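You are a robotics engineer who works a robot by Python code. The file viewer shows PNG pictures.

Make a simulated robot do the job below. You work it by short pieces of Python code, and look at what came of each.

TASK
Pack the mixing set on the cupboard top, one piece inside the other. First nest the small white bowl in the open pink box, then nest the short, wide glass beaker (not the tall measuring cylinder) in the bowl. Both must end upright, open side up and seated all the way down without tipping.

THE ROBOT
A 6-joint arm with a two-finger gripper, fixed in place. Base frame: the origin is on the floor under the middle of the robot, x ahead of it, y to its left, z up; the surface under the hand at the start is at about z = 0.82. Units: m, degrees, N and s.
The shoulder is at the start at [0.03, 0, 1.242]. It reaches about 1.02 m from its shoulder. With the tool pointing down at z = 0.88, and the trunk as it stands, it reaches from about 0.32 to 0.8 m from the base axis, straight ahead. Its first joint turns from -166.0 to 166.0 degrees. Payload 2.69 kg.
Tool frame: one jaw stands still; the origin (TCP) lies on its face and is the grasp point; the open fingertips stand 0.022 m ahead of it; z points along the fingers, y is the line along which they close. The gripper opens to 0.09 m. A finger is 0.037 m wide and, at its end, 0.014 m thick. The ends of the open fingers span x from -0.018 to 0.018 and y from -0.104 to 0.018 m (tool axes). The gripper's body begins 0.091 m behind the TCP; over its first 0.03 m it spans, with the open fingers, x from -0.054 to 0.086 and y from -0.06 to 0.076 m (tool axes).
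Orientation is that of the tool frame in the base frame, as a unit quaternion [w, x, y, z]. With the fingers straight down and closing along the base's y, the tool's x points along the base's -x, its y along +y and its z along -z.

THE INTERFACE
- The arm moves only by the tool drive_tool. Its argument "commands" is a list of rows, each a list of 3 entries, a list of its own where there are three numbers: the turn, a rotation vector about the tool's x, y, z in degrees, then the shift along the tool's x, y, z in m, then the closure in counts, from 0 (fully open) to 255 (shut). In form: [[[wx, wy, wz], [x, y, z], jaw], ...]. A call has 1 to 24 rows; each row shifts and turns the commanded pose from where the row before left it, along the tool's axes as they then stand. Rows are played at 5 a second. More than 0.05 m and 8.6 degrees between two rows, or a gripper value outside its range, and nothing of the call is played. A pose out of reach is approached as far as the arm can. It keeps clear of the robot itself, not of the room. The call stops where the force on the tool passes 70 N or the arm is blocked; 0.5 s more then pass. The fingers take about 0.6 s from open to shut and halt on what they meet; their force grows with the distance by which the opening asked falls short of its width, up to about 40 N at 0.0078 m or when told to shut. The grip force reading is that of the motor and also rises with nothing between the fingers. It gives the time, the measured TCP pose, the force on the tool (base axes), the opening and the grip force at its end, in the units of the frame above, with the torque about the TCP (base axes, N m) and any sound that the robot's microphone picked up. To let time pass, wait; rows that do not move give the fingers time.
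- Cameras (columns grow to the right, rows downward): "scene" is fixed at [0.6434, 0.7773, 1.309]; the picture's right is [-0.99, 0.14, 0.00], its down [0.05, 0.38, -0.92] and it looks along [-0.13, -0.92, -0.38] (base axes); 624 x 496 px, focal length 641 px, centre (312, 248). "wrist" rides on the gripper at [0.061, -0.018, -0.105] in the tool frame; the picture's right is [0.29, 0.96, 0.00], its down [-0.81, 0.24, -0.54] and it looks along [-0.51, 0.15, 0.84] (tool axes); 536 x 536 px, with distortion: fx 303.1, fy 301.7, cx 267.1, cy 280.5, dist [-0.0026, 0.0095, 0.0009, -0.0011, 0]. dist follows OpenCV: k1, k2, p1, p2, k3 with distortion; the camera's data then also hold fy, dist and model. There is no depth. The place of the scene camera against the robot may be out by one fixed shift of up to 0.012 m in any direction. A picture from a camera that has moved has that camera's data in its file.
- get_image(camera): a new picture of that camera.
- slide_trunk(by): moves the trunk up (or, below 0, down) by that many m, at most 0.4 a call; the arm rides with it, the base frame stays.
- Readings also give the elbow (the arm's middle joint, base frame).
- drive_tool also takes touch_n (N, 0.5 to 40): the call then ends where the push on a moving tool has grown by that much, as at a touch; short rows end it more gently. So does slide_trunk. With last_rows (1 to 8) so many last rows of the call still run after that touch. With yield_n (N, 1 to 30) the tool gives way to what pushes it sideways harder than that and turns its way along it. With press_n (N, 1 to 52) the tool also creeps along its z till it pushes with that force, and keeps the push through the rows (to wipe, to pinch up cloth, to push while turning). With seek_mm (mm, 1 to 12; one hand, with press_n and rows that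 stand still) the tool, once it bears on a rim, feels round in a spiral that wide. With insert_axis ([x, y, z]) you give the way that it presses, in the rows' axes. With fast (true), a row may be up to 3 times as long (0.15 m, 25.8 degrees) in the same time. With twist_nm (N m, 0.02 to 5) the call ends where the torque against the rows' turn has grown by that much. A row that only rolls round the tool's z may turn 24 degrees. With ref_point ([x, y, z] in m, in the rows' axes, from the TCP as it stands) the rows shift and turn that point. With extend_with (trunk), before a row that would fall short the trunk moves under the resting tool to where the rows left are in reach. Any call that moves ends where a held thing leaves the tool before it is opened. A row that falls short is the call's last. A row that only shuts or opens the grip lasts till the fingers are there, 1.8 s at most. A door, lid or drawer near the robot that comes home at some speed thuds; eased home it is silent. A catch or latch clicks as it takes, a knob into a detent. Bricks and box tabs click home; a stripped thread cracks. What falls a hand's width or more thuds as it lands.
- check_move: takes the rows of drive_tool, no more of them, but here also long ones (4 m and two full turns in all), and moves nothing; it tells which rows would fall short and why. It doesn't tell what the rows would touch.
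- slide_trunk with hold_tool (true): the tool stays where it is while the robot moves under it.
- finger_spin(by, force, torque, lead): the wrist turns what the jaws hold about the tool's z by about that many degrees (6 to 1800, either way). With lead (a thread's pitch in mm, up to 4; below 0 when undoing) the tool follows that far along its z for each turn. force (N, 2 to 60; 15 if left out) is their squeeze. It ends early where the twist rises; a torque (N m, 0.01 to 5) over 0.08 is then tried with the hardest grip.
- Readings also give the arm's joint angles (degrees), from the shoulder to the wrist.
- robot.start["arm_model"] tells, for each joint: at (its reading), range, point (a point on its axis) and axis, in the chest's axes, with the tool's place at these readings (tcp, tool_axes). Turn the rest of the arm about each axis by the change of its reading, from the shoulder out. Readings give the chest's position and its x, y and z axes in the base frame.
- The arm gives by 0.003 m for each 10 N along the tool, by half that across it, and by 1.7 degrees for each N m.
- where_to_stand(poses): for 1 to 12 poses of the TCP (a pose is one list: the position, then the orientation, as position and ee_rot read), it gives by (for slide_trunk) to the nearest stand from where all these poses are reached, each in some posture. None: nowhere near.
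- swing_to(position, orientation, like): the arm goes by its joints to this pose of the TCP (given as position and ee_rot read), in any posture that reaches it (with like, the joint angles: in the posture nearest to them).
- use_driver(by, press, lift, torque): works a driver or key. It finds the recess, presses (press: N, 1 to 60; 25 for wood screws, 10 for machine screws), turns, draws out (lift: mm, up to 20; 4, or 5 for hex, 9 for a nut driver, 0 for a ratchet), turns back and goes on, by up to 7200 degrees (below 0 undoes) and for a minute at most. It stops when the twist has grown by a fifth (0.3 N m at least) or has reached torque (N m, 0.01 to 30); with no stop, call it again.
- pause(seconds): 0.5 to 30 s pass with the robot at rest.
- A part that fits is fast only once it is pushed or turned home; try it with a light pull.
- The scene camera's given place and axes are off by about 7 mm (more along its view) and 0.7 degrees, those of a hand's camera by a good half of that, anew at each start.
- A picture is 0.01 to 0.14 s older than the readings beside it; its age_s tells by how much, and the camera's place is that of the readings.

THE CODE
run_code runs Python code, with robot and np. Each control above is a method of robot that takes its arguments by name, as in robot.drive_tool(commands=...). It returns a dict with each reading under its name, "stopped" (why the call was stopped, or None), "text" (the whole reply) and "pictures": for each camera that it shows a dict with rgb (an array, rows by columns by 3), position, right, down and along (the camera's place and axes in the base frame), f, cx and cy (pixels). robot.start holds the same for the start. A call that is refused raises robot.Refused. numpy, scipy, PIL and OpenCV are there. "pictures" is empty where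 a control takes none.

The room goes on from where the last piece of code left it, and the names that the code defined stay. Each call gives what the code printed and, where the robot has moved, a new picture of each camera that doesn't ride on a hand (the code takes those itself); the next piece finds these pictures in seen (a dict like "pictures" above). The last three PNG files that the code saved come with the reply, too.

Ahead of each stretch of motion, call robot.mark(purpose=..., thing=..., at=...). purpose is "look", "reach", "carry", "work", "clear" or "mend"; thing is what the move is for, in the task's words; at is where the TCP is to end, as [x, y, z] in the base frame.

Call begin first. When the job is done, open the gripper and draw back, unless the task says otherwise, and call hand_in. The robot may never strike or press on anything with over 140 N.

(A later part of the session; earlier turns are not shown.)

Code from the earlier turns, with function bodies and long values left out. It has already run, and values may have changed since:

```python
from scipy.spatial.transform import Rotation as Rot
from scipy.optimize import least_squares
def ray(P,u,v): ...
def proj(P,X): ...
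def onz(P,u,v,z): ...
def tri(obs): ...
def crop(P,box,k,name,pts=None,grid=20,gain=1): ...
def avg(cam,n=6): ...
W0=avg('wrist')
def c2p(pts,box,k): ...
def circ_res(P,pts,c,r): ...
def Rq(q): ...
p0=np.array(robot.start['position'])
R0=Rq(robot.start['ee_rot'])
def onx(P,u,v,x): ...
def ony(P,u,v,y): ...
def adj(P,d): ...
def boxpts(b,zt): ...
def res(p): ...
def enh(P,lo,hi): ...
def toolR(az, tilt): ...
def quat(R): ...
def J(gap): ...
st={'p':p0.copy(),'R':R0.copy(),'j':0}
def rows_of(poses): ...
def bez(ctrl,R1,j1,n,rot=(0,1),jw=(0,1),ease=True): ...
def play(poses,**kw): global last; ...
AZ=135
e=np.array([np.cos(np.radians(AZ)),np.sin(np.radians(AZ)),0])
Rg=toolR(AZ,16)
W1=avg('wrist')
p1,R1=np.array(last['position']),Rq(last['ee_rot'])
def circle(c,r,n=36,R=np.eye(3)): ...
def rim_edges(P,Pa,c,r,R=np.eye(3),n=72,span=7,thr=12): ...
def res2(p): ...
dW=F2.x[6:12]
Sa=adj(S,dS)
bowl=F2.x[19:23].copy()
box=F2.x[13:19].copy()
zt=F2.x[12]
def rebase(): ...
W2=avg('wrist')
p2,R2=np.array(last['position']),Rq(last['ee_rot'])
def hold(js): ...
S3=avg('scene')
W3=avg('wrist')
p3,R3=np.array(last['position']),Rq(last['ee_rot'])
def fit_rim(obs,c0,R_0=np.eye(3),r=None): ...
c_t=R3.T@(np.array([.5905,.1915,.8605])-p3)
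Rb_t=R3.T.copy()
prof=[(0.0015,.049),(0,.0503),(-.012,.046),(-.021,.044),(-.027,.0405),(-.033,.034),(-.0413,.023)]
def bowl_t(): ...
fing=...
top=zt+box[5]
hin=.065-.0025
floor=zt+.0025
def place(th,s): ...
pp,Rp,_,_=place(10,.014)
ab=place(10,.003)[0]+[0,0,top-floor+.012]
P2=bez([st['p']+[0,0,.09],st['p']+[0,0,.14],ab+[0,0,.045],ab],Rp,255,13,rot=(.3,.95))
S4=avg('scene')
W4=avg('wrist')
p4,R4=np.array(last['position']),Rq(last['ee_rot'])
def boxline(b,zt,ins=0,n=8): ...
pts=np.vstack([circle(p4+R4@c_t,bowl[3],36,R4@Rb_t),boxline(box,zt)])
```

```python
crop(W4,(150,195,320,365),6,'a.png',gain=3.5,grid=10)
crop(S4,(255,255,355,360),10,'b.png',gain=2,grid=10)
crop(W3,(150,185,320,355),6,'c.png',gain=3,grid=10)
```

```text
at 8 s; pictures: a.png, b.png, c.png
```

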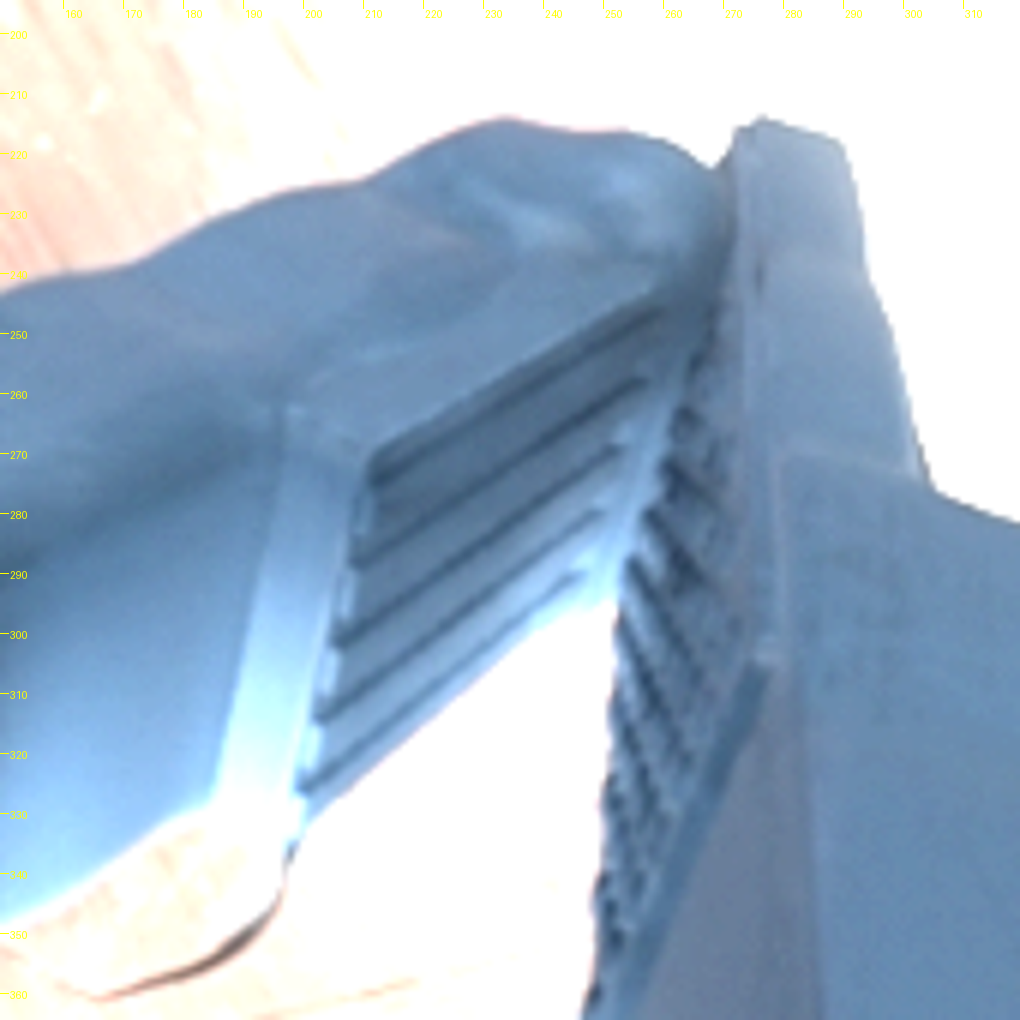

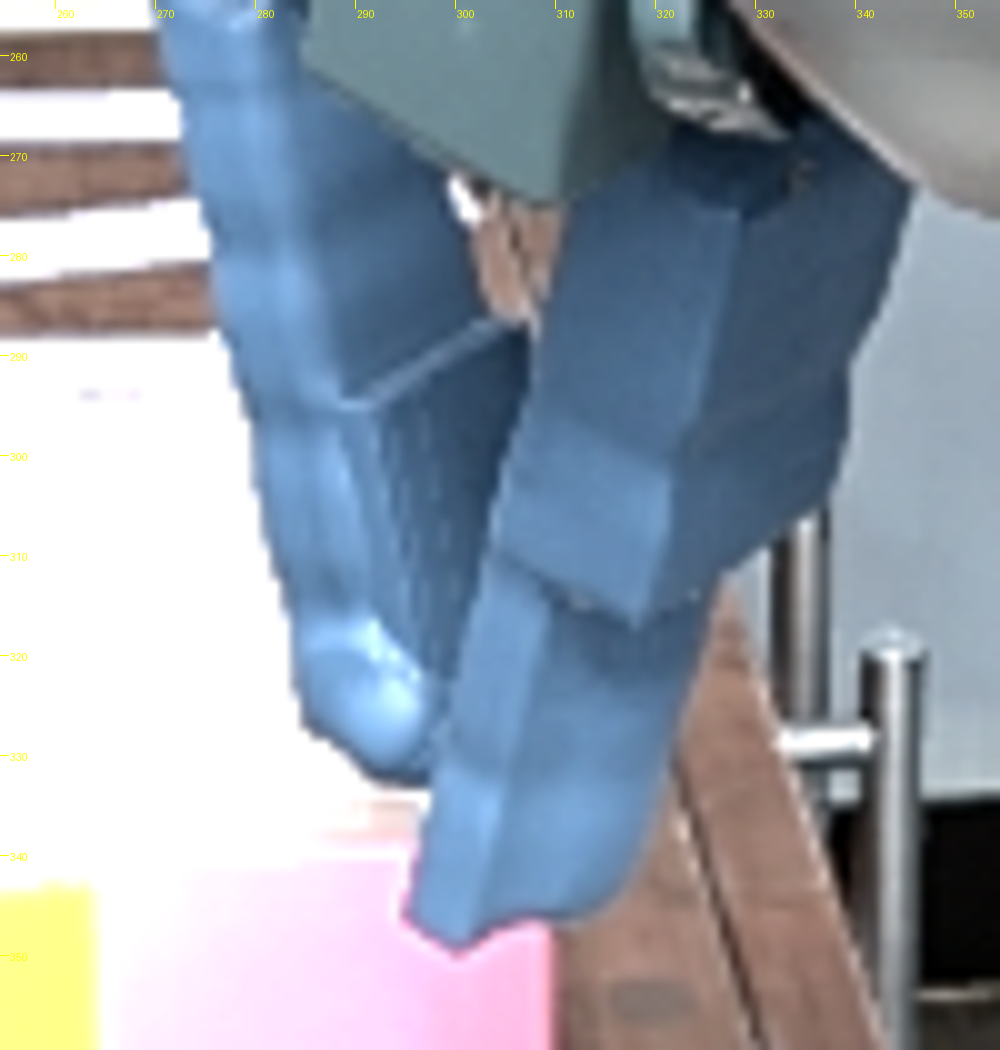

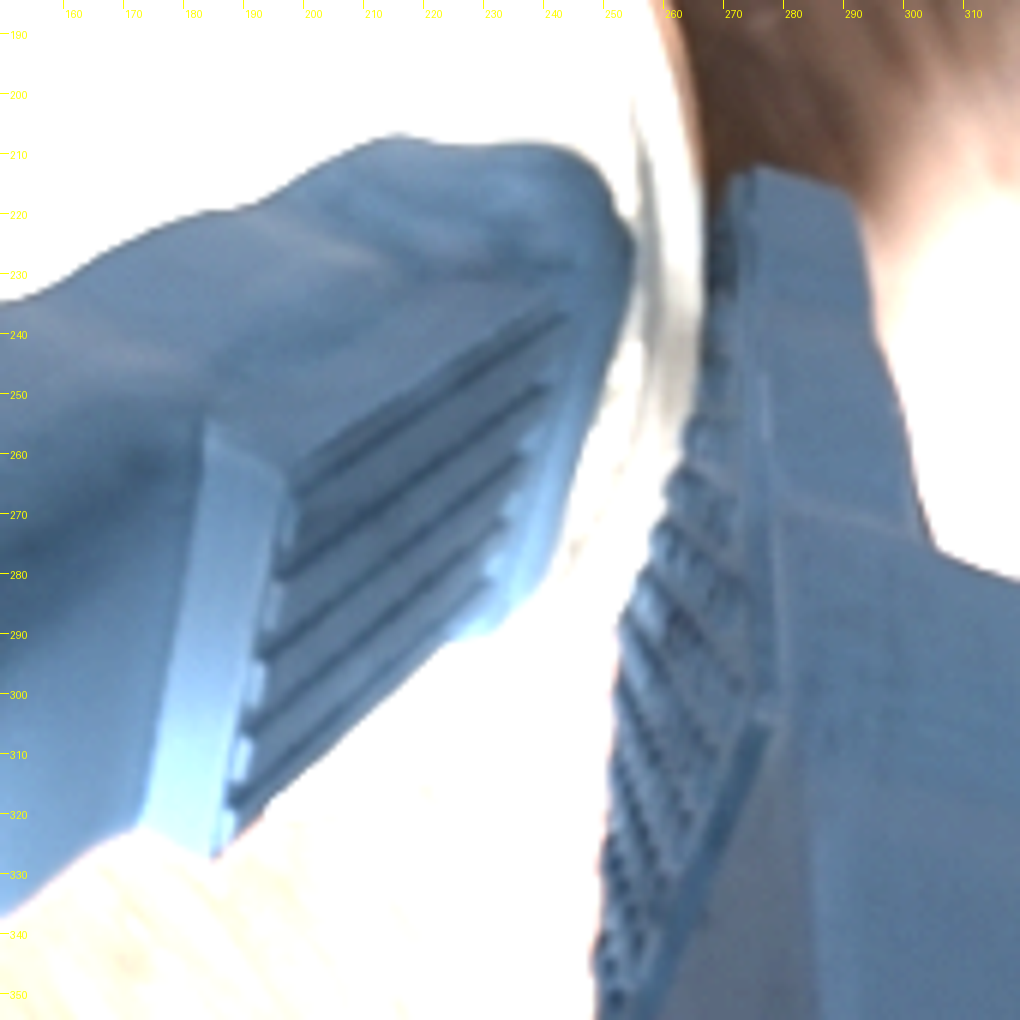

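```python
def inT(P,p,R):
    Q=dict(P)
    for k in('right','down','along'): Q[k]=R.T@P[k]
    Q['position']=R.T@(P['position']-p);return Q
WT=inT(adj(W4,dW),p4,R4);ST=inT(Sa,p4,R4)
def sym(P,a,b):
    f=least_squares(lambda q:(proj(P,[[q[0],q[1],q[2]],[-q[0],q[1],q[2]]])-[a,b]).ravel(),[.015,-.01,0]);return np.round(f.x*1000,1),np.round(f.fun,1)
print('closed pad top',sym(WT,*c2p([(372,452),(300,828)],(150,195),6)))
print('closed pad low',sym(WT,*c2p([(665,285),(560,618)],(150,195),6)))
print('closed groove ends',sym(WT,*c2p([(662,308),(582,575)],(150,195),6)))
print('held pad top',sym(WT,*c2p([(287,470),(217,858)],(150,185),6)))
print('held groove ends',sym(WT,*c2p([(570,315),(490,585)],(150,185),6)))
print('35 pad top',sym(WT,*c2p([(203,675),(186,946)],(90,70),4)))
for pt in [(505,117),(630,130),(690,152),(715,172),(738,230),(730,270),(372,452)]:
    print(pt,[np.round(onx(WT,*c2p([pt],(150,195),6)[0],x)*1000,1) for x in (.014,.017)])
for pt in [(365,408),(425,670),(440,720),(420,785),(375,782),(300,725),(403,912),(460,952),(640,625),(490,555)]:
    print('S',pt,np.round(onx(ST,*c2p([pt],(255,255),10)[0],-.016)*1000,1))
c0=onz(Sa,306,438,.8605);print(c0)
bA=rim_edges(S4,Sa,c0,bowl[3],span=4,thr=15);bB=rim_edges(W4,adj(W4,dW),c0,bowl[3],span=8,thr=25);bB=bB[~((bB[:,0]<345)&(bB[:,1]>208))]
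print(fit_rim([(Sa,bA,.0006),(adj(W4,dW),bB,.0004)],c0))
for P,b in((Sa,bA),(adj(W4,dW),bB)):
    f=least_squares(lambda p:circ_res(P,b,np.r_[p[:2],.8605],p[2])/.0005,[.56,.2,.05],loss='cauchy');print(f.x,f.fun.std())
print(last.keys())
```

```text
closed pad top (array([ 13. , -18.6, -30.2]), array([ 1.1,  0.2, -1.2, -0.3]))
closed pad low (array([13.6, -4.5, -3.8]), array([-0.1, -0. ,  0.1,  0. ]))
closed groove ends (array([11. , -3.9, -1.8]), array([ 0.3,  0.1, -0.3, -0.1]))
held pad top (array([ 13.4, -23.4, -28.9]), array([ 0.5,  0.1, -0.5, -0.1]))
held groove ends (array([ 11.2, -10.5,   2. ]), array([-0.4, -0.1,  0.4,  0.1]))
35 pad top (array([ 13.6, -42. , -23.2]), array([ 0.4,  0. , -0.4, -0. ]))
(505, 117) [array([ 14. , -16.7,  15.6]), array([ 17. , -16.6,   7.9])]
(630, 130) [array([14. , -7.6, 19.7]), array([17. , -8.2, 11.7])]
(690, 152) [array([14. , -3. , 18.6]), array([17. , -3.9, 10.7])]
(715, 172) [array([14. , -1.2, 16.1]), array([17. , -2.1,  8.4])]
(738, 230) [array([14. ,  0.4,  6.8]), array([17. , -0.6, -0.3])]
(730, 270) [array([14. , -0.3,  0. ]), array([17. , -1.3, -6.7])]
(372, 452) [array([ 14. , -18.9, -31.8]), array([ 17. , -18.8, -36.6])]
S (365, 408) [-16.  -17.8 -34.9]
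S (425, 670) [-16.   -3.5  -9.2]
S (440, 720) [-16.   -0.3  -4.5]
S (420, 785) [-16.   -0.8   4.7]
S (375, 782) [-16.   -6.3   7.8]
S (300, 725) [-16.  -17.    6.9]
S (403, 912) [-16.    0.8  21.2]
S (460, 952) [-16.    8.8  21.4]
S (640, 625) [-16.   20.1 -29.8]
S (490, 555) [-16.    0.9 -27.1]
[0.5657 0.2154 0.8605]
(array([0.5653, 0.2133, 0.8601]), array([[ 1.    ,  0.    , -0.0018],
       [ 0.    ,  1.    ,  0.0021],
       [ 0.0018, -0.0021,  1.    ]]), np.float64(0.27446141389685097))
[0.5655 0.2138 0.0503] 0.44866843629708697
[0.5652 0.2132 0.0503] 0.16096835122756464
dict_keys(['stopped', 'text', 't', 'position', 'ee_rot', 'wrist_force', 'moment', 'finger_gap', 'grasp_force', 'joint angles', 'elbow', "joints allow a turn about the tool's z of", 'trunk travel left (down, up)', 'chest position', 'chest axes', 'stopped in row 7', 'pictures'])
at 8 s; pictures: none, as the robot has not moved
```

```python
bowl[:3]=[.5653,.2134,.8604]
lip=bowl[:3]+e*bowl[3]
g=lip+Rg[:,2]*.011+Rg[:,1]*.0008
rebase();st['j']=255
robot.mark(purpose='mend',thing='small white bowl',at=g.tolist())
Pm=bez([g-Rg[:,2]*.11+Rg[:,1]*.016,g-Rg[:,2]*.06+Rg[:,1]*.010,g],Rg,J(.025),11,rot=(0,.6),jw=(0,.35))
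for q,Q,j in Pm: print(np.round(Q.T@(lip-q)*1000,1),round(j))
play(Pm)
S5=avg('scene');W5=avg('wrist');p5,R5=np.array(last['position']),Rq(last['ee_rot'])
pts=np.vstack([circle(bowl[:3],bowl[3]),circle(np.r_[bowl[:2],.8264],.02,18)])
crop(W5,(0,0,536,536),2,'w.png',pts=proj(adj(W5,dW),pts),grid=50)
crop(S5,(245,356,405,496),6,'s.png',gain=1.1)
print(R5.T@(lip-p5))
```

```text
[-26.2  90.2 100.8] 247
[-23.1  77.6  99.7] 233
[-18.9  60.8  97.5] 213
[-13.9  41.3  93.1] 191
[-8.7 21.1 84.7] 184
[-4.1  4.1 69.6] 184
[-1.4 -4.4 48.6] 184
[-0.3 -5.6 27.6] 184
[-0.  -4.   9.8] 184
[-0.  -2.  -3.5] 184
[ -0.   -0.8 -11. ] 184
t: 10.8
position: [0.5317, 0.2487, 0.8509]
ee_rot: [0.052, -0.38, 0.915, -0.128]
wrist_force: [0.2, 0.2, -0.3]
moment: [0.03, 0.01, -0.01]
finger_gap: 0.026
grasp_force: 0.0
joint angles: [-32.9, 58.9, 0.0, 100.2, -43.0, 23.1, 27.9]
elbow: [0.338, 0.1985, 1.4168]
joints allow a turn about the tool's z of: [140.0, -200.0]
trunk travel left (down, up): [-0.311, 0.229]
chest position: [0.0037, 0.0018, 1.2415]
chest axes: [[1.0, 0.0, -0.0033], [0.0, 1.0, -0.0017], [0.0033, 0.0017, 1.0]]
off aim mm [0.3 1.4 1.3] deg [0.   0.17 0.09]
[ 0.0012 -0.0011 -0.0096]
at 11 s; pictures: scene, w.png, s.png
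```

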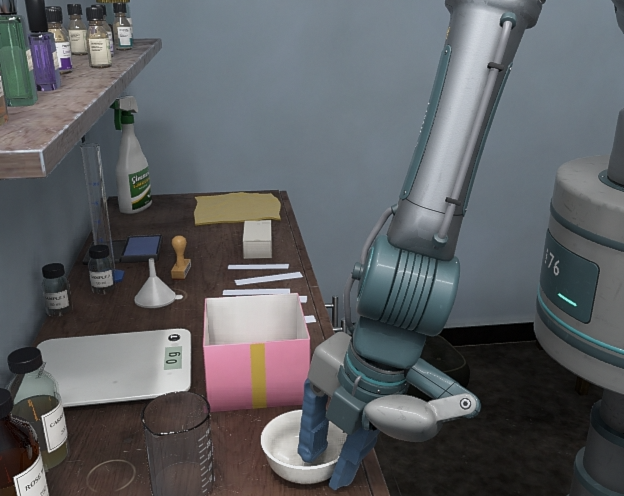

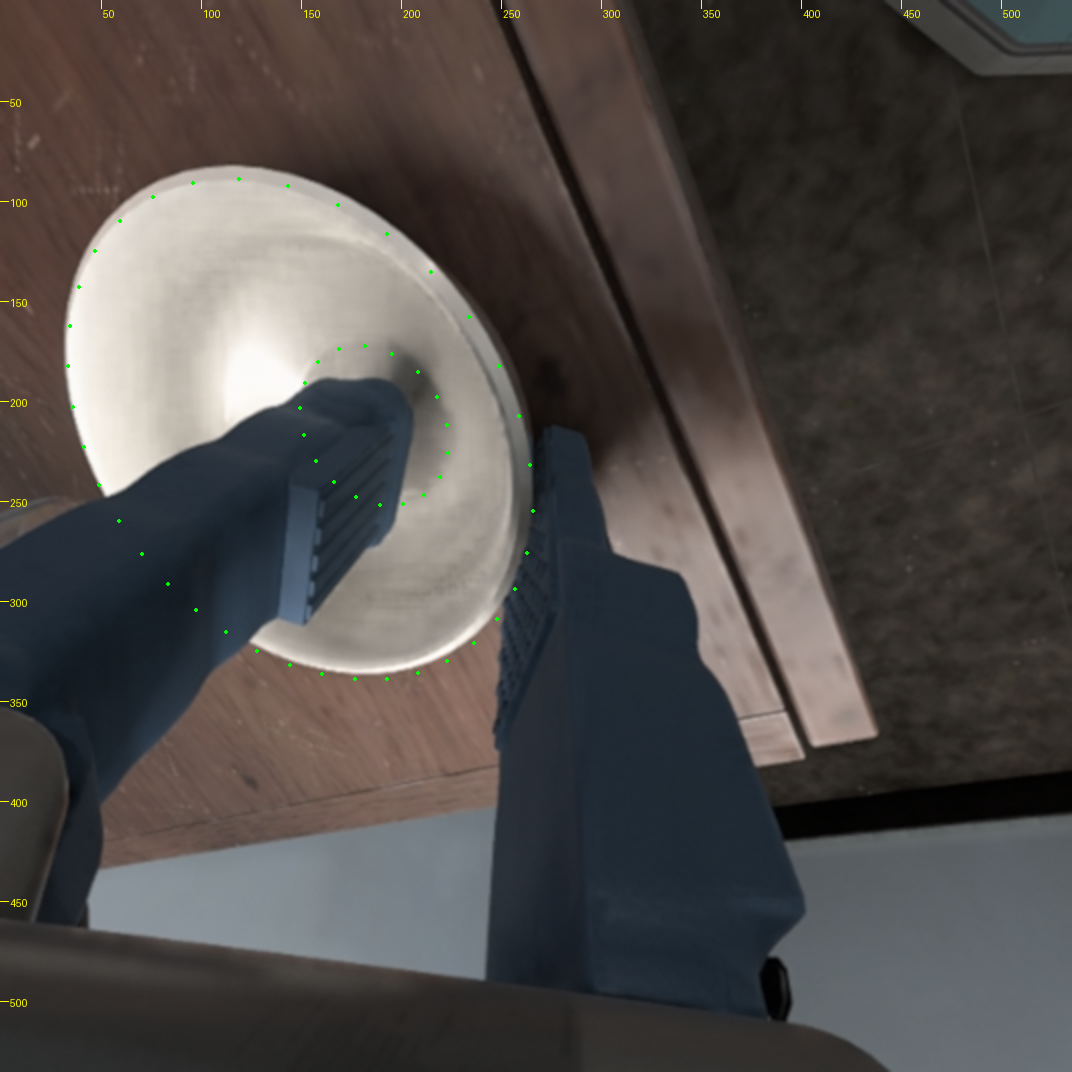

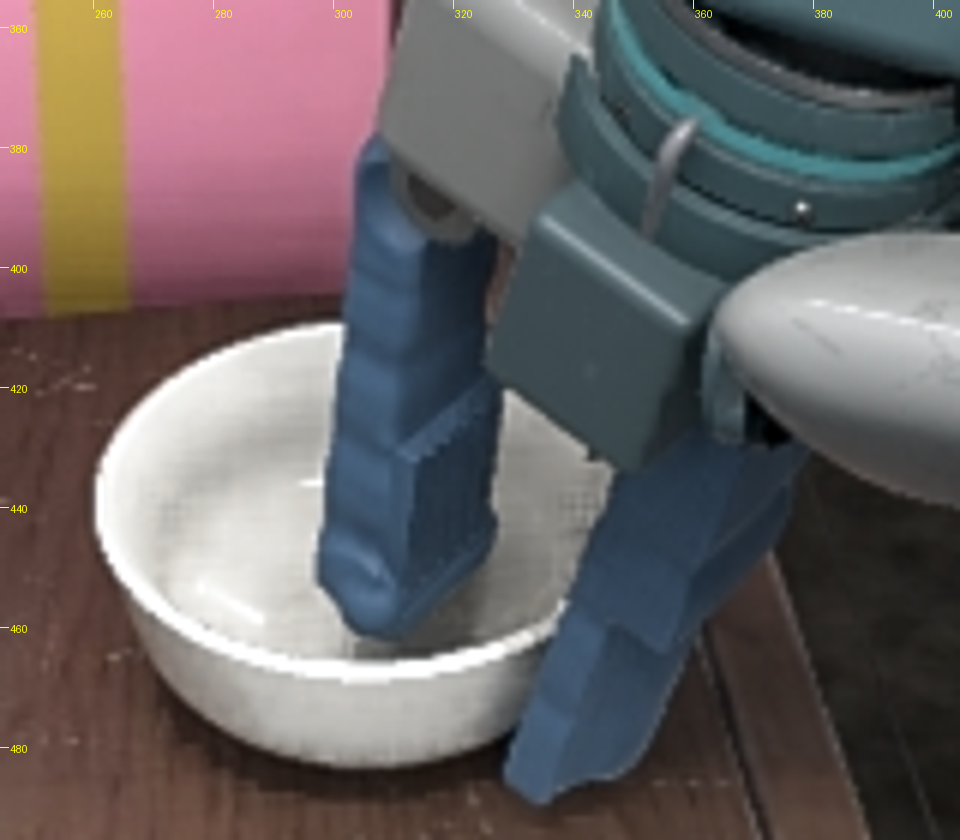

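```python
def held(Wk,pk,Rk,c_guess,R_guess):
    P=inT(adj(Wk,dW),pk,Rk);P=inT(P,np.zeros(3),Rg.T)   # tool frame turned so that a level bowl has z up
    c,Rb=c_guess,R_guess
    for sp in (14,5):
        b=rim_edges(Wk,P,c,bowl[3],Rb,span=sp,thr=15);b=b[~((b[:,0]<205)&(b[:,1]>235))]
        c,Rb,md=fit_rim([(P,b,.0004)],c,Rb)
    print('rim centre in tool',Rg.T@c,'normal',Rb[:,2],'md',md,len(b));return c,Rb
c5,Rb5=held(W5,p5,R5,Rg@R5.T@(bowl[:3]-p5),np.eye(3))
play(hold([J(.013),255,255]))
W6=avg('wrist',3);c6,Rb6=held(W6,np.array(last['position']),Rq(last['ee_rot']),c5,Rb5)
if last['finger_gap']>.003 and Rb6[2,2]>.99:
    robot.mark(purpose='carry',thing='small white bowl',at=pp.tolist())
    play(bez([st['p']+[0,0,.02]],st['R'],255,4))
S7=avg('scene');W7=avg('wrist');p7,R7=np.array(last['position']),Rq(last['ee_rot'])
crop(W7,(0,0,536,536),2,'w.png',grid=50)
crop(S7,(245,336,405,496),6,'s.png',gain=1.1)
c7,Rb7=held(W7,p7,R7,c6,Rb6)
```

```text
rim centre in tool [ 0.003  -0.0501  0.0046] normal [-0.0071 -0.0041  1.    ] md 0.05122655741700288 47
t: 11.9
position: [0.5316, 0.2488, 0.8513]
ee_rot: [0.051, -0.379, 0.915, -0.128]
wrist_force: [0.4, -0.9, 0.6]
mean force: [0.23, 0.07, 0.5]
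moment: [-0.09, -0.08, -0.01]
finger_gap: 0.0064
grasp_force: 39.4
joint angles: [-33.0, 59.0, 0.0, 100.0, -42.9, 23.5, 27.9]
elbow: [0.338, 0.1985, 1.4168]
joints allow a turn about the tool's z of: [140.0, -200.0]
trunk travel left (down, up): [-0.311, 0.229]
chest position: [0.0036, 0.0017, 1.2415]
chest axes: [[1.0, 0.0, -0.0032], [0.0, 1.0, -0.0017], [0.0032, 0.0017, 1.0]]
off aim mm [0.2 1.5 1.7] deg [-0.04  0.26 -0.03]
rim centre in tool [ 0.0006 -0.0488  0.0047] normal [ 0.0026 -0.017   0.9999] md 0.08992553628191235 48
t: 13.0
position: [0.5316, 0.249, 0.8707]
ee_rot: [0.051, -0.38, 0.914, -0.129]
wrist_force: [0.2, 0.1, -0.7]
moment: [0.04, 0.02, 0.0]
finger_gap: 0.006
grasp_force: 39.4
joint angles: [-32.9, 56.5, 0.0, 101.1, -40.3, 24.3, 25.0]
elbow: [0.3289, 0.1943, 1.434]
joints allow a turn about the tool's z of: [140.0, -200.0]
trunk travel left (down, up): [-0.311, 0.229]
chest position: [0.0037, 0.0017, 1.2415]
chest axes: [[1.0, 0.0, -0.0032], [0.0, 1.0, -0.0017], [0.0032, 0.0017, 1.0]]
off aim mm [0.2 1.7 1.1] deg [-0.16  0.23  0.11]
rim centre in tool [ 0.0001 -0.0504  0.0047] normal [ 0.0081 -0.0261  0.9996] md 0.05800771860782136 48
at 13 s; pictures: scene, w.png, s.png
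```

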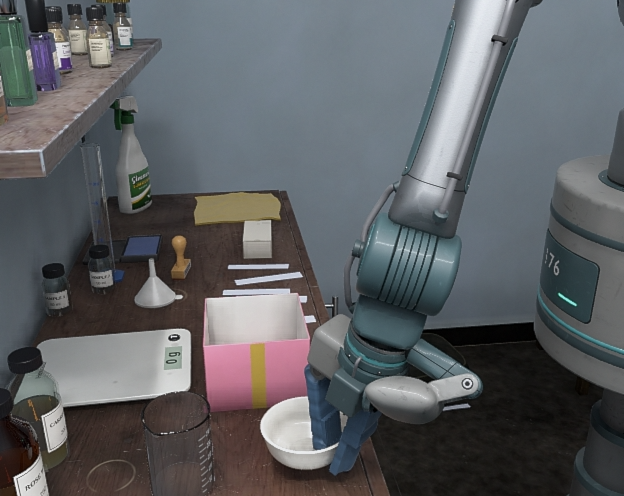

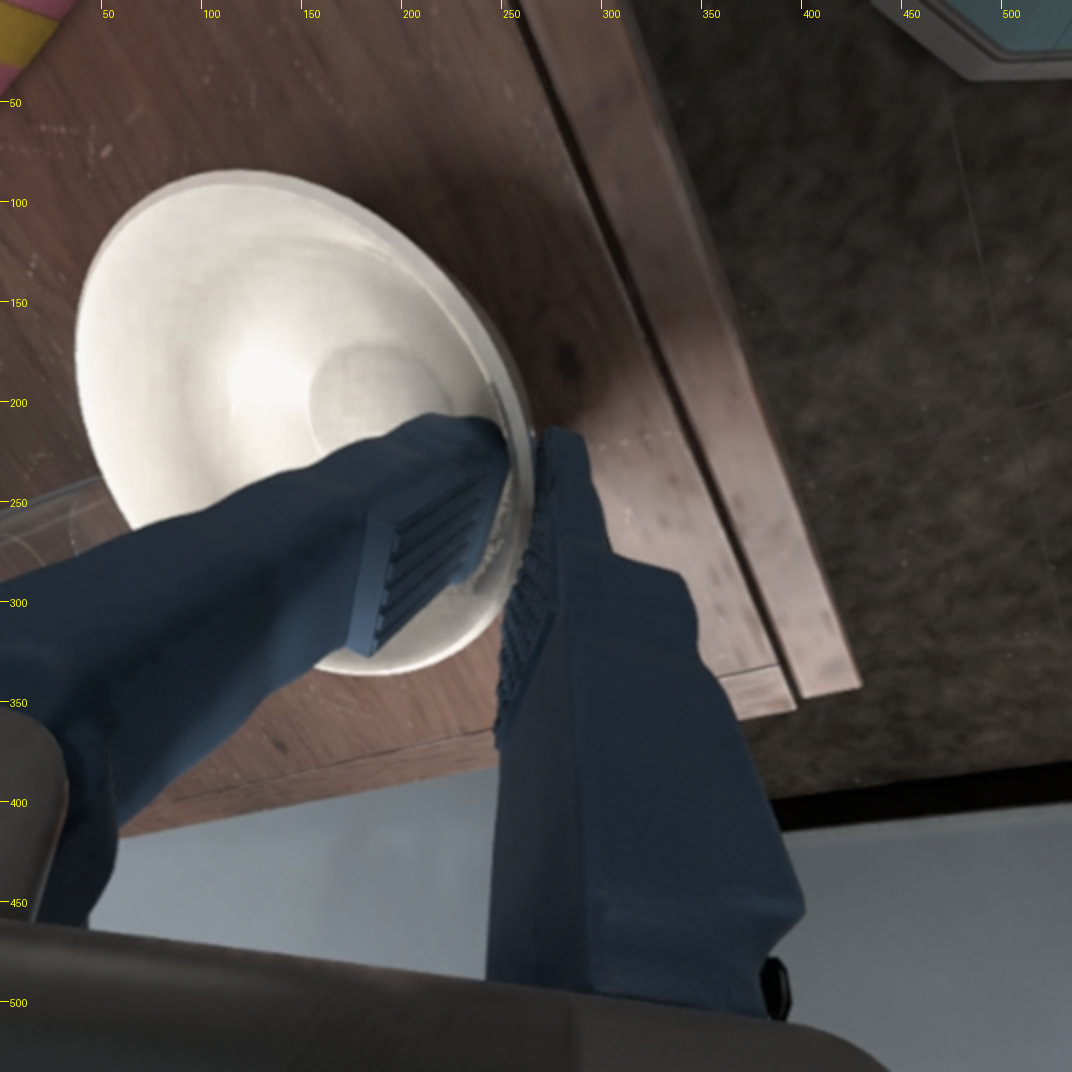

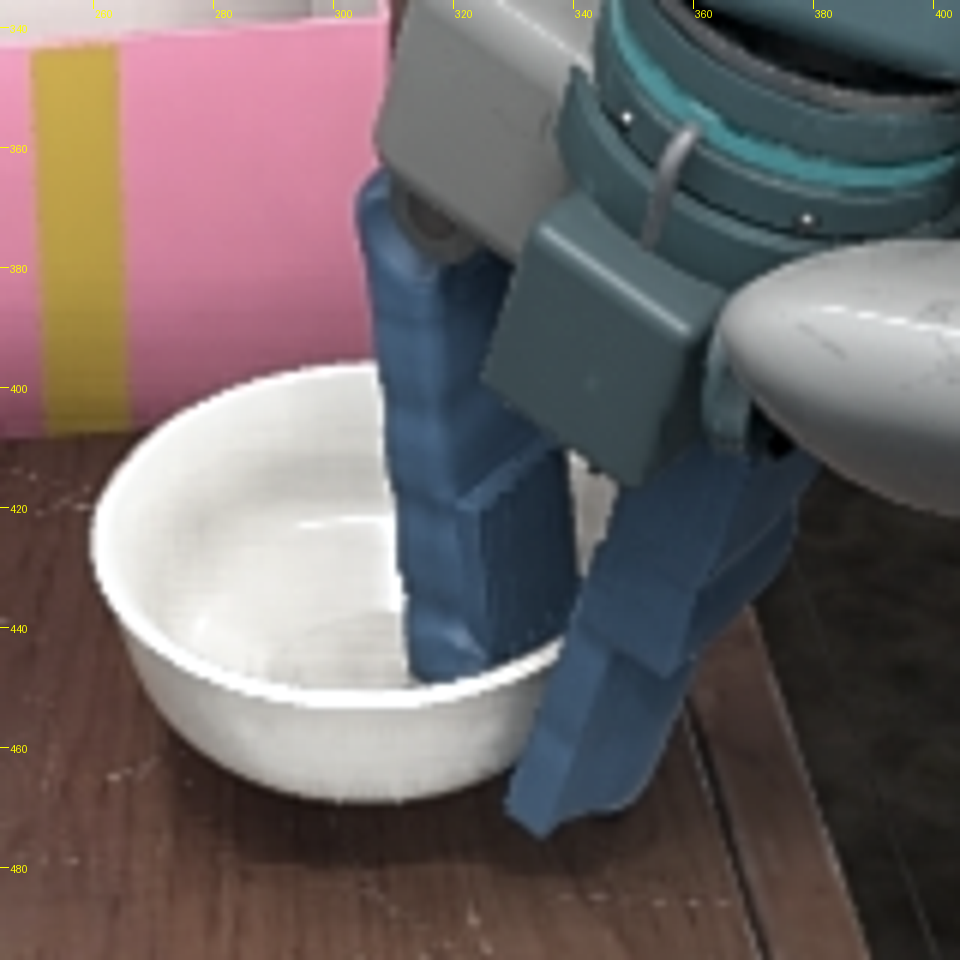

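```python
c_t=Rg.T@c7;Rb_t=Rg.T@Rb7
pp,Rp,a_,b_=place(10,.014);print(pp,a_,b_)
ab=place(10,.003)[0]+[0,0,top-floor+.012]
P2=bez([st['p']+[0,0,.08],st['p']+[0,-.02,.115],ab+[0,0,.04],ab],toolR(AZ,12),255,15,rot=(.3,.95))
for q,Q,j in P2:
    B=bowl_t()@Q.T+q;d=np.maximum(np.c_[abs(B[:,:2]-box[:2])-.065,B[:,2]-top],0);print(round(np.linalg.norm(d,axis=1).min()*1000),end=' ')
robot.mark(purpose='carry',thing='small white bowl',at=pp.tolist())
play(P2)
S8=avg('scene');W8=avg('wrist');p8,R8=np.array(last['position']),Rq(last['ee_rot'])
pts=np.vstack([circle(p8+R8@c_t,bowl[3],36,R8@Rb_t),boxline(box,zt)])
crop(W8,(0,0,536,536),2,'w.png',pts=proj(adj(W8,dW),pts),grid=50)
crop(S8,(170,180,370,420),4,'s.png',pts=proj(Sa,pts))
c8,Rb8=held(W8,p8,R8,c7,Rb7)
```

```text
[0.584  0.0573 0.8613] 0.002469951110882773 0.0022107042239657773
65 65 63 60 56 48 40 34 32 35 35 33 28 21 14 t: 16.4
position: [0.5753, 0.0654, 0.9685]
ee_rot: [0.04, -0.382, 0.918, -0.097]
wrist_force: [-0.6, 0.5, -1.5]
moment: [0.02, -0.03, -0.01]
finger_gap: 0.006
grasp_force: 39.5
joint angles: [-11.1, 42.6, 0.0, 109.1, -25.9, 23.5, -10.6]
elbow: [0.3286, 0.0616, 1.5148]
joints allow a turn about the tool's z of: [180.0, -160.0]
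trunk travel left (down, up): [-0.311, 0.229]
chest position: [0.0043, 0.0011, 1.2411]
chest axes: [[1.0, 0.0, -0.0036], [0.0, 1.0, -0.0006], [0.0036, 0.0006, 1.0]]
off aim mm [-0.9  0.3  1.3] deg [-0.06 -0.01  0.18]
rim centre in tool [ 0.0004 -0.0495  0.0058] normal [-0.0063 -0.0392  0.9992] md 0.30256793435037493 35
at 16 s; pictures: scene, w.png, s.png
```

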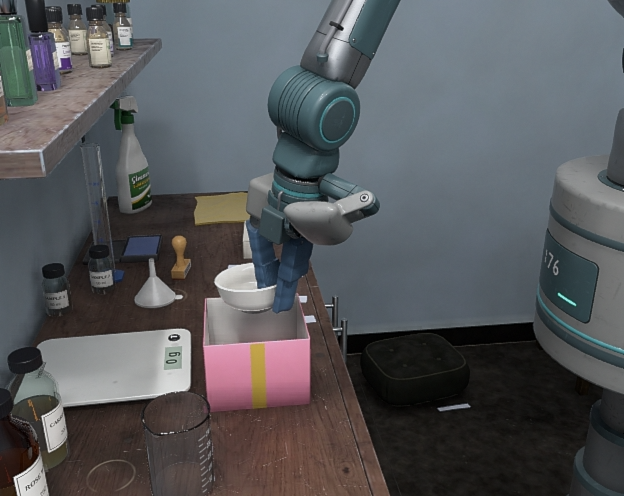

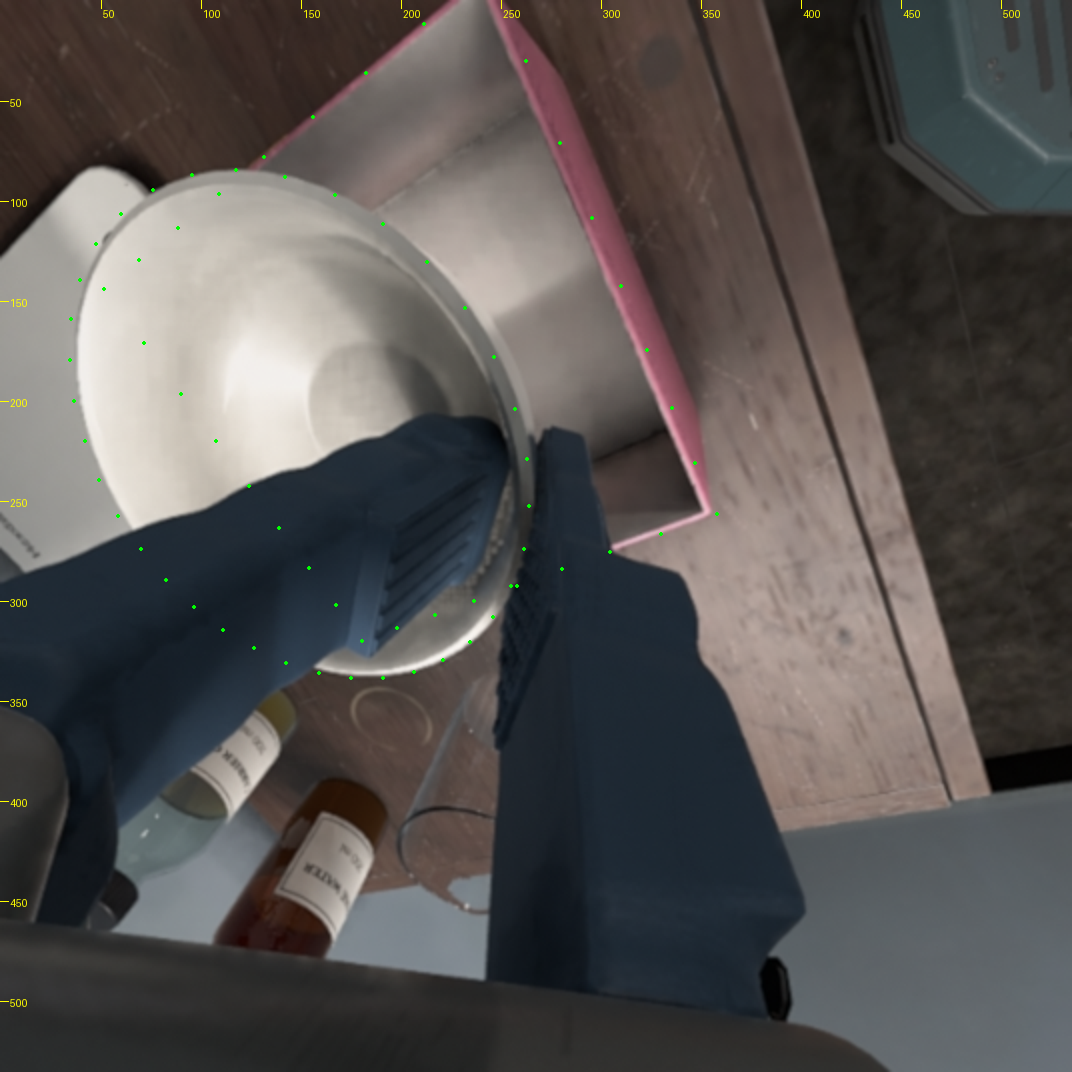

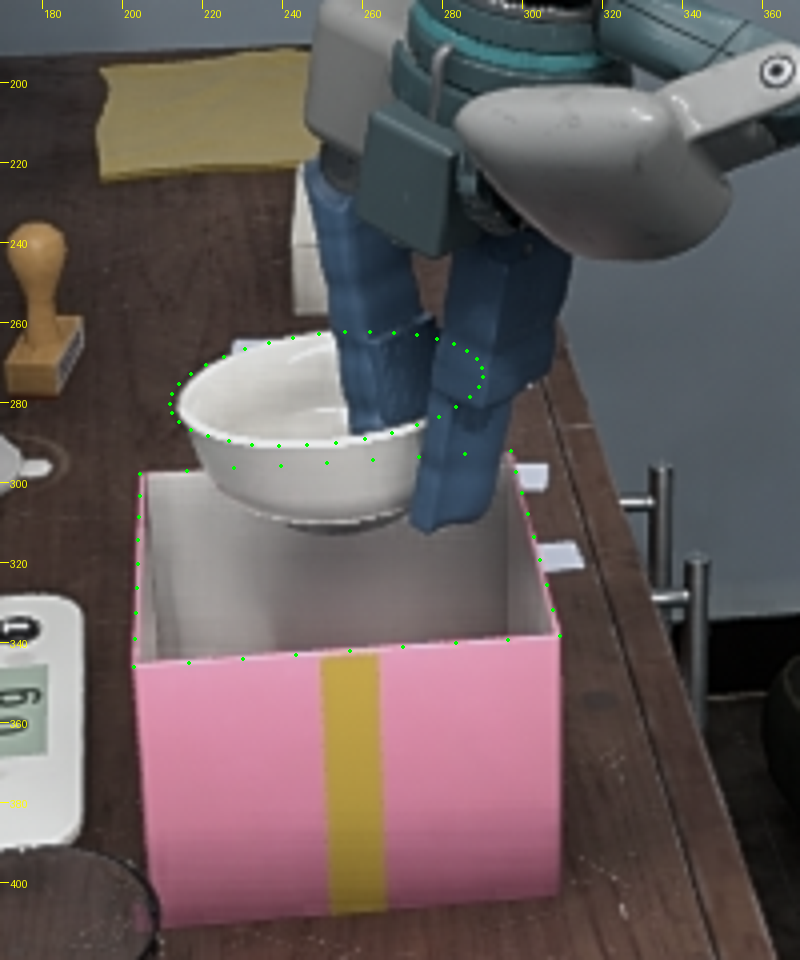

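```python
views=[(W0,p0,R0),(W1,p1,R1),(W2,p2,R2),(W3,p3,R3),(W4,p4,R4),(W5,p5,R5),(W7,p7,R7),(W8,p8,R8)]
Ts=[inT(*v) for v in views];print(np.array([t['position'] for t in Ts])*1000)
cpos=np.mean([t['position'] for t in Ts],0);cB=Rot.from_matrix([np.stack([t['right'],t['down'],t['along']],1) for t in Ts]).mean().as_matrix()
def camW(Wk,pk,Rk,mix=0):
    Q=dict(Wk);Q['position']=(1-mix)*(pk+Rk@cpos)+mix*Wk['position'];Q['right'],Q['down'],Q['along']=(Rk@cB).T;return adj(Q,dW)
def held(Wk,c,Rb):
    P=camW(Wk,np.zeros(3),Rg)
    for sp in (9,4):
        b=rim_edges(Wk,P,c,bowl[3],Rb,span=sp,thr=10);b=b[~((b[:,0]<205)&(b[:,1]>235))]
        c,Rb,md=fit_rim([(P,b,.0004)],c,Rb)
    print('rim centre in tool',Rg.T@c,'normal',Rb[:,2],'md',md,len(b));return c,Rb
c7,Rb7=held(W7,c7,Rb7);c8,Rb8=held(W8,c7,Rb7)
crop(W8,(290,190,380,290),10,'a.png',grid=10)
crop(W8,(110,0,330,160),5,'b.png',grid=10,gain=1.4)
d=np.dstack([W7['rgb'][...,1],W8['rgb'][...,1],W8['rgb'][...,1]]);crop({'rgb':d},(20,70,290,350),4,'c.png')
```

```text
[[  60.7446  -16.7788 -105.3788]
 [  60.7611  -18.1786 -105.9591]
 [  60.3927  -18.381  -105.0302]
 [  61.417   -19.3896 -105.7201]
 [  61.6726  -17.7257 -105.7886]
 [  63.6341  -18.4592 -104.2941]
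 [  61.233   -19.8422 -104.5802]
 [  61.083   -18.5924 -103.9685]]
rim centre in tool [ 0.0005 -0.0493  0.0042] normal [ 0.0076 -0.0235  0.9997] md 0.06832469273920089 48
rim centre in tool [ 0.0005 -0.0492  0.0047] normal [-0.0081 -0.0417  0.9991] md 0.31104434477921206 38
at 16 s; pictures: a.png, b.png, c.png
```

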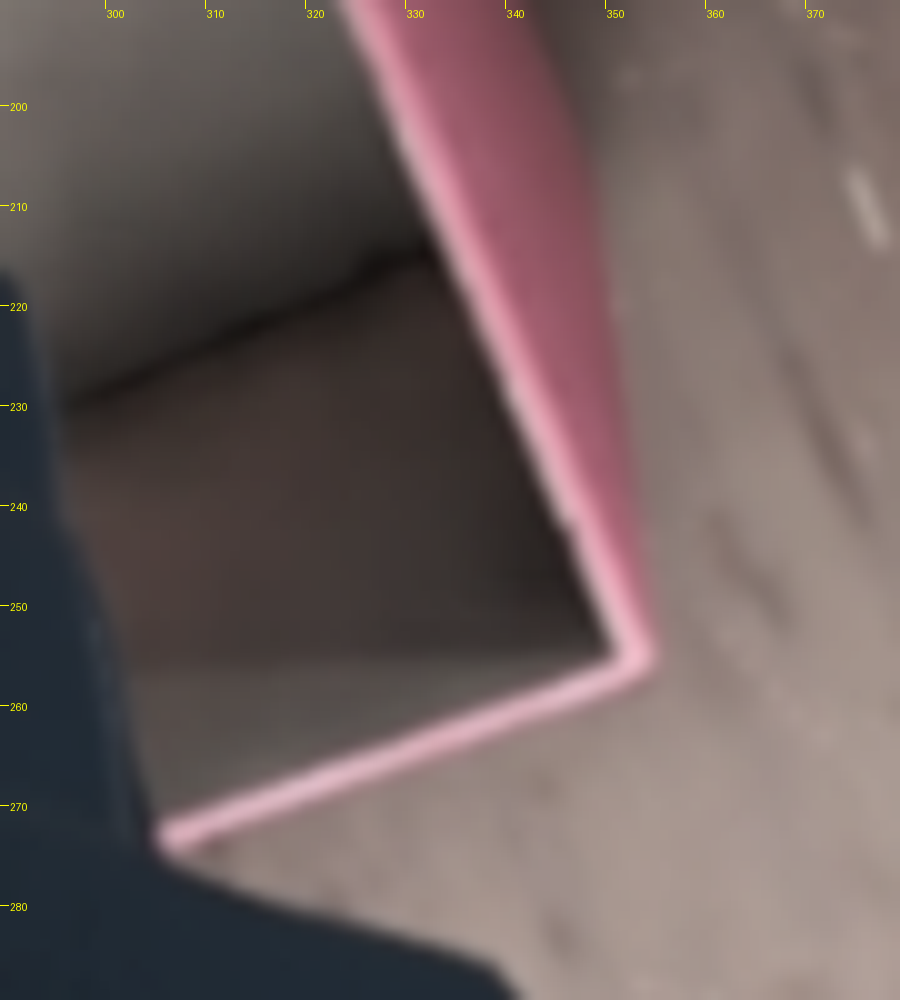

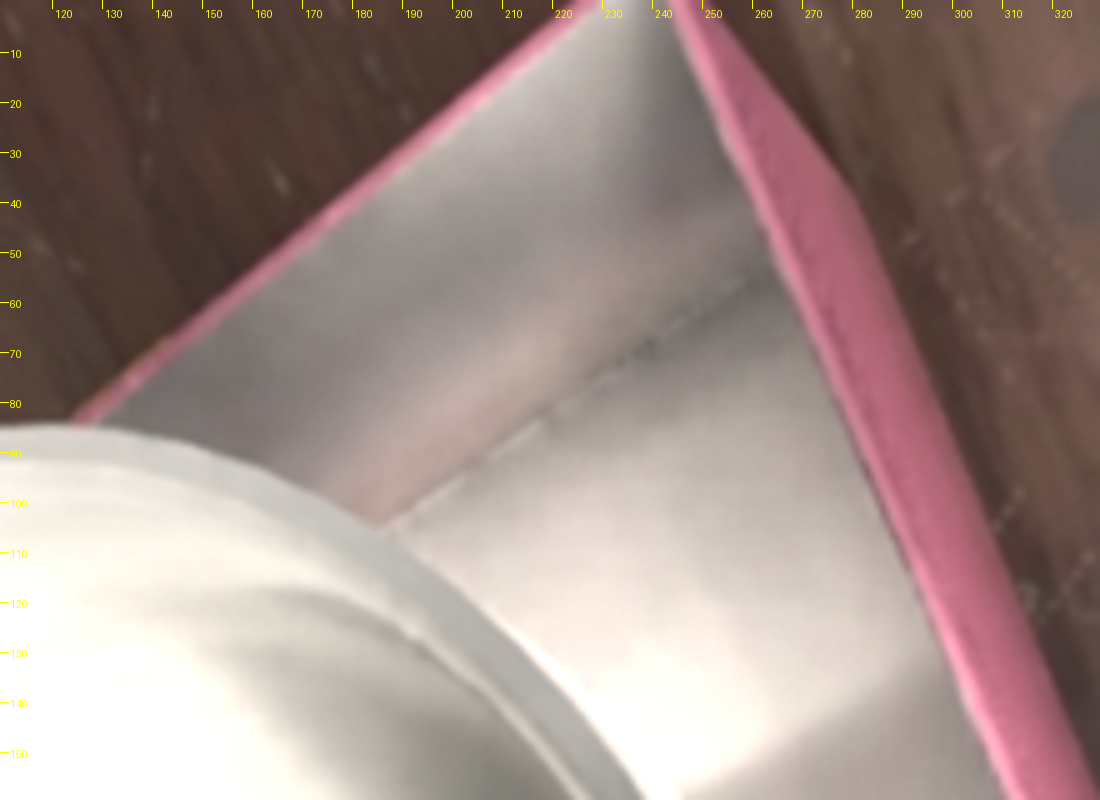

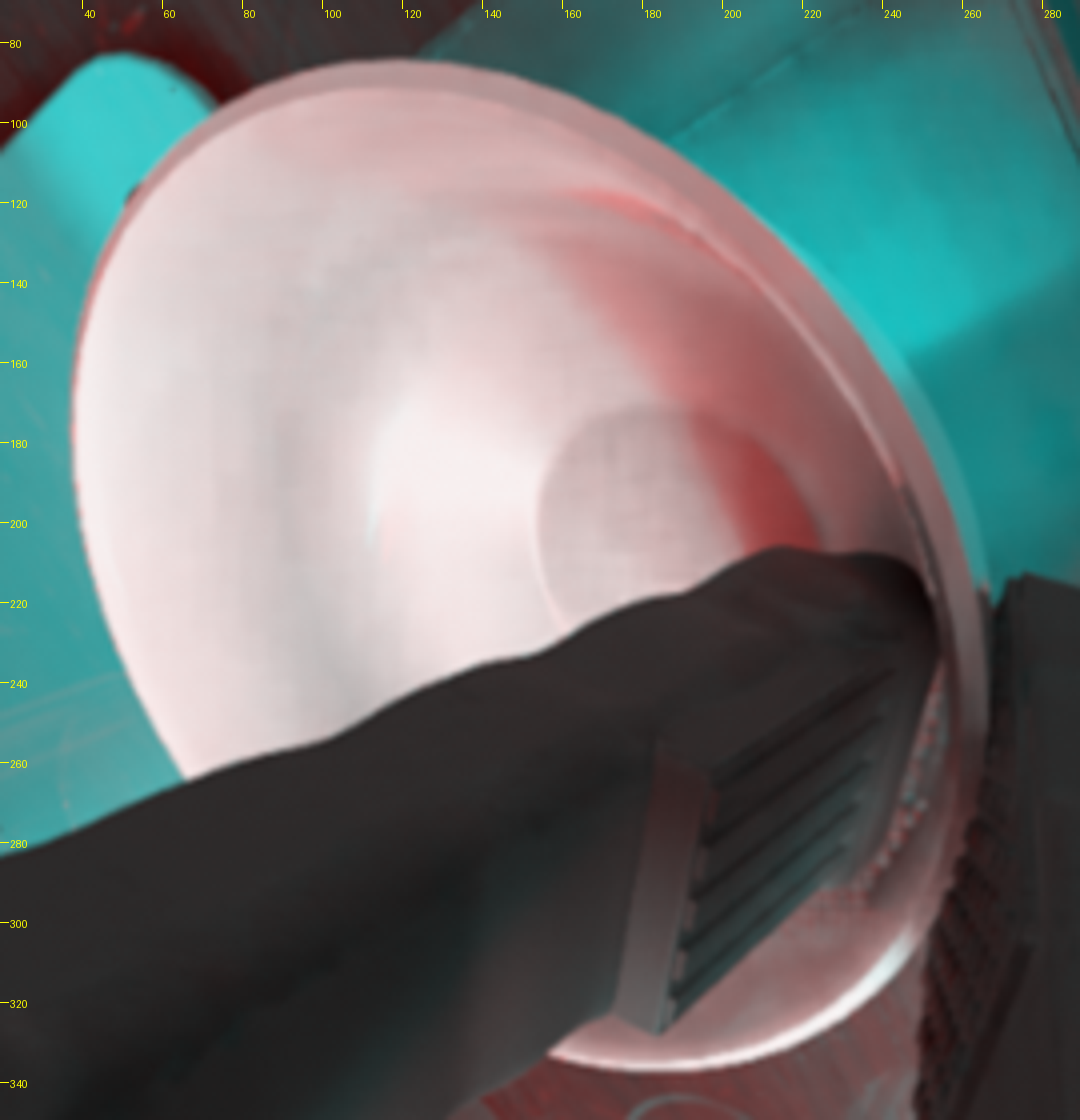

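```python
ie=np.vstack([c2p([(617,652),(660,665),(338,0),(160,820),(582,140)],(290,190),10),c2p([(670,0),(1007,800),(597,0),(97,425),(860,205)],(110,0),5)])
for mix in (0,1):
    P=camW(W8,p8,R8,mix);print(np.array([onz(P,u,v,zt if i in(4,9) else top)[:2] for i,(u,v) in enumerate(ie)]).T)
print(boxpts(box,zt)[:4])
P=camW(W8,p8,R8,.5)
for u,v in c2p([(70,410),(430,250)],(290,190),10): print(ony(P,u,v,box[1]+.0633))
for u,v in c2p([(390,527),(770,272)],(110,0),5): print(ony(P,u,v,box[1]-.0633))
c_t=Rg.T@c7;Rb_t=Rg.T@Rb7;hin=.0632
for th in (14,13,12,11,10):
    best=max(np.arange(0,.02,.0005),key=lambda s:min(place(th,s)[2:]));p,R,a,b=place(th,best);print(th,round(best,4),p,round(a*1000,1),round(b*1000,1))
```

```text
[[ 0.5473  0.5454  0.5471  0.5754  0.5452  0.5462  0.5468  0.5516  0.6125  0.5449]
 [ 0.0954  0.097   0.0555  0.0954  0.0925 -0.0296  0.0394 -0.0328 -0.0323 -0.031 ]]
[[ 0.5476  0.5458  0.5474  0.5756  0.5456  0.5466  0.5472  0.552   0.6124  0.5453]
 [ 0.0948  0.0965  0.0552  0.0949  0.0921 -0.0293  0.0392 -0.0325 -0.032  -0.0308]]
[[ 0.5443 -0.0334  0.9155]
 [ 0.5448  0.097   0.9155]
 [ 0.6751  0.0964  0.9155]
 [ 0.6745 -0.0339  0.9155]]
[0.5928 0.0948 0.8244]
[0.5596 0.0948 0.8226]
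[ 0.6272 -0.0318  0.8211]
[ 0.5602 -0.0318  0.8137]
14 0.0165 [0.5872 0.0547 0.8563] 1.3 1.6
13 0.0155 [0.5864 0.0555 0.8575] 2.0 1.8
12 0.015 [0.5859 0.056  0.8587] 2.4 2.4
11 0.0145 [0.5855 0.0564 0.8599] 2.8 2.9
10 0.014 [0.5851 0.0568 0.861 ] 3.2 3.4
at 16 s; pictures: none, as the robot has not moved
```

```python
box[:2]=[.6104,.0314];floor=zt+.002
pp,Rp,_,_=place(11,.0145)
mid=place(11,.013)[0]+[0,0,.014]
off=np.array([-.0004,.0005,.0008])   # usual measured minus aimed
robot.mark(purpose='carry',thing='small white bowl',at=pp.tolist())
play(bez([mid-off],Rp,255,8))
S9=avg('scene');W9=avg('wrist');p9,R9=np.array(last['position']),Rq(last['ee_rot']);print(p9-mid)
pts=np.vstack([circle(p9+R9@c_t,bowl[3],36,R9@Rb_t),boxline(box,zt)])
crop(W9,(0,0,536,536),2,'w.png',pts=proj(camW(W9,p9,R9),pts),grid=50)
crop(S9,(180,260,360,420),5,'s.png',pts=proj(Sa,boxline(box,zt)))
```

```text
t: 18.5
position: [0.5863, 0.0581, 0.8731]
ee_rot: [0.039, -0.381, 0.919, -0.087]
wrist_force: [-0.2, 0.1, -0.9]
moment: [0.02, 0.04, 0.01]
finger_gap: 0.006
grasp_force: 39.6
joint angles: [-9.6, 54.7, 0.0, 104.1, -31.6, 16.8, -5.5]
elbow: [0.3797, 0.0608, 1.4427]
joints allow a turn about the tool's z of: [180.0, -160.0]
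trunk travel left (down, up): [-0.311, 0.229]
chest position: [0.0045, 0.0011, 1.2411]
chest axes: [[1.0, 0.0, -0.0037], [0.0, 1.0, -0.0005], [0.0037, 0.0005, 1.0]]
off aim mm [0.7 1.3 0.5] deg [ 0.26 -0.18  0.07]
[ 0.0011  0.0008 -0.0003]
at 18 s; pictures: scene, w.png, s.png
```

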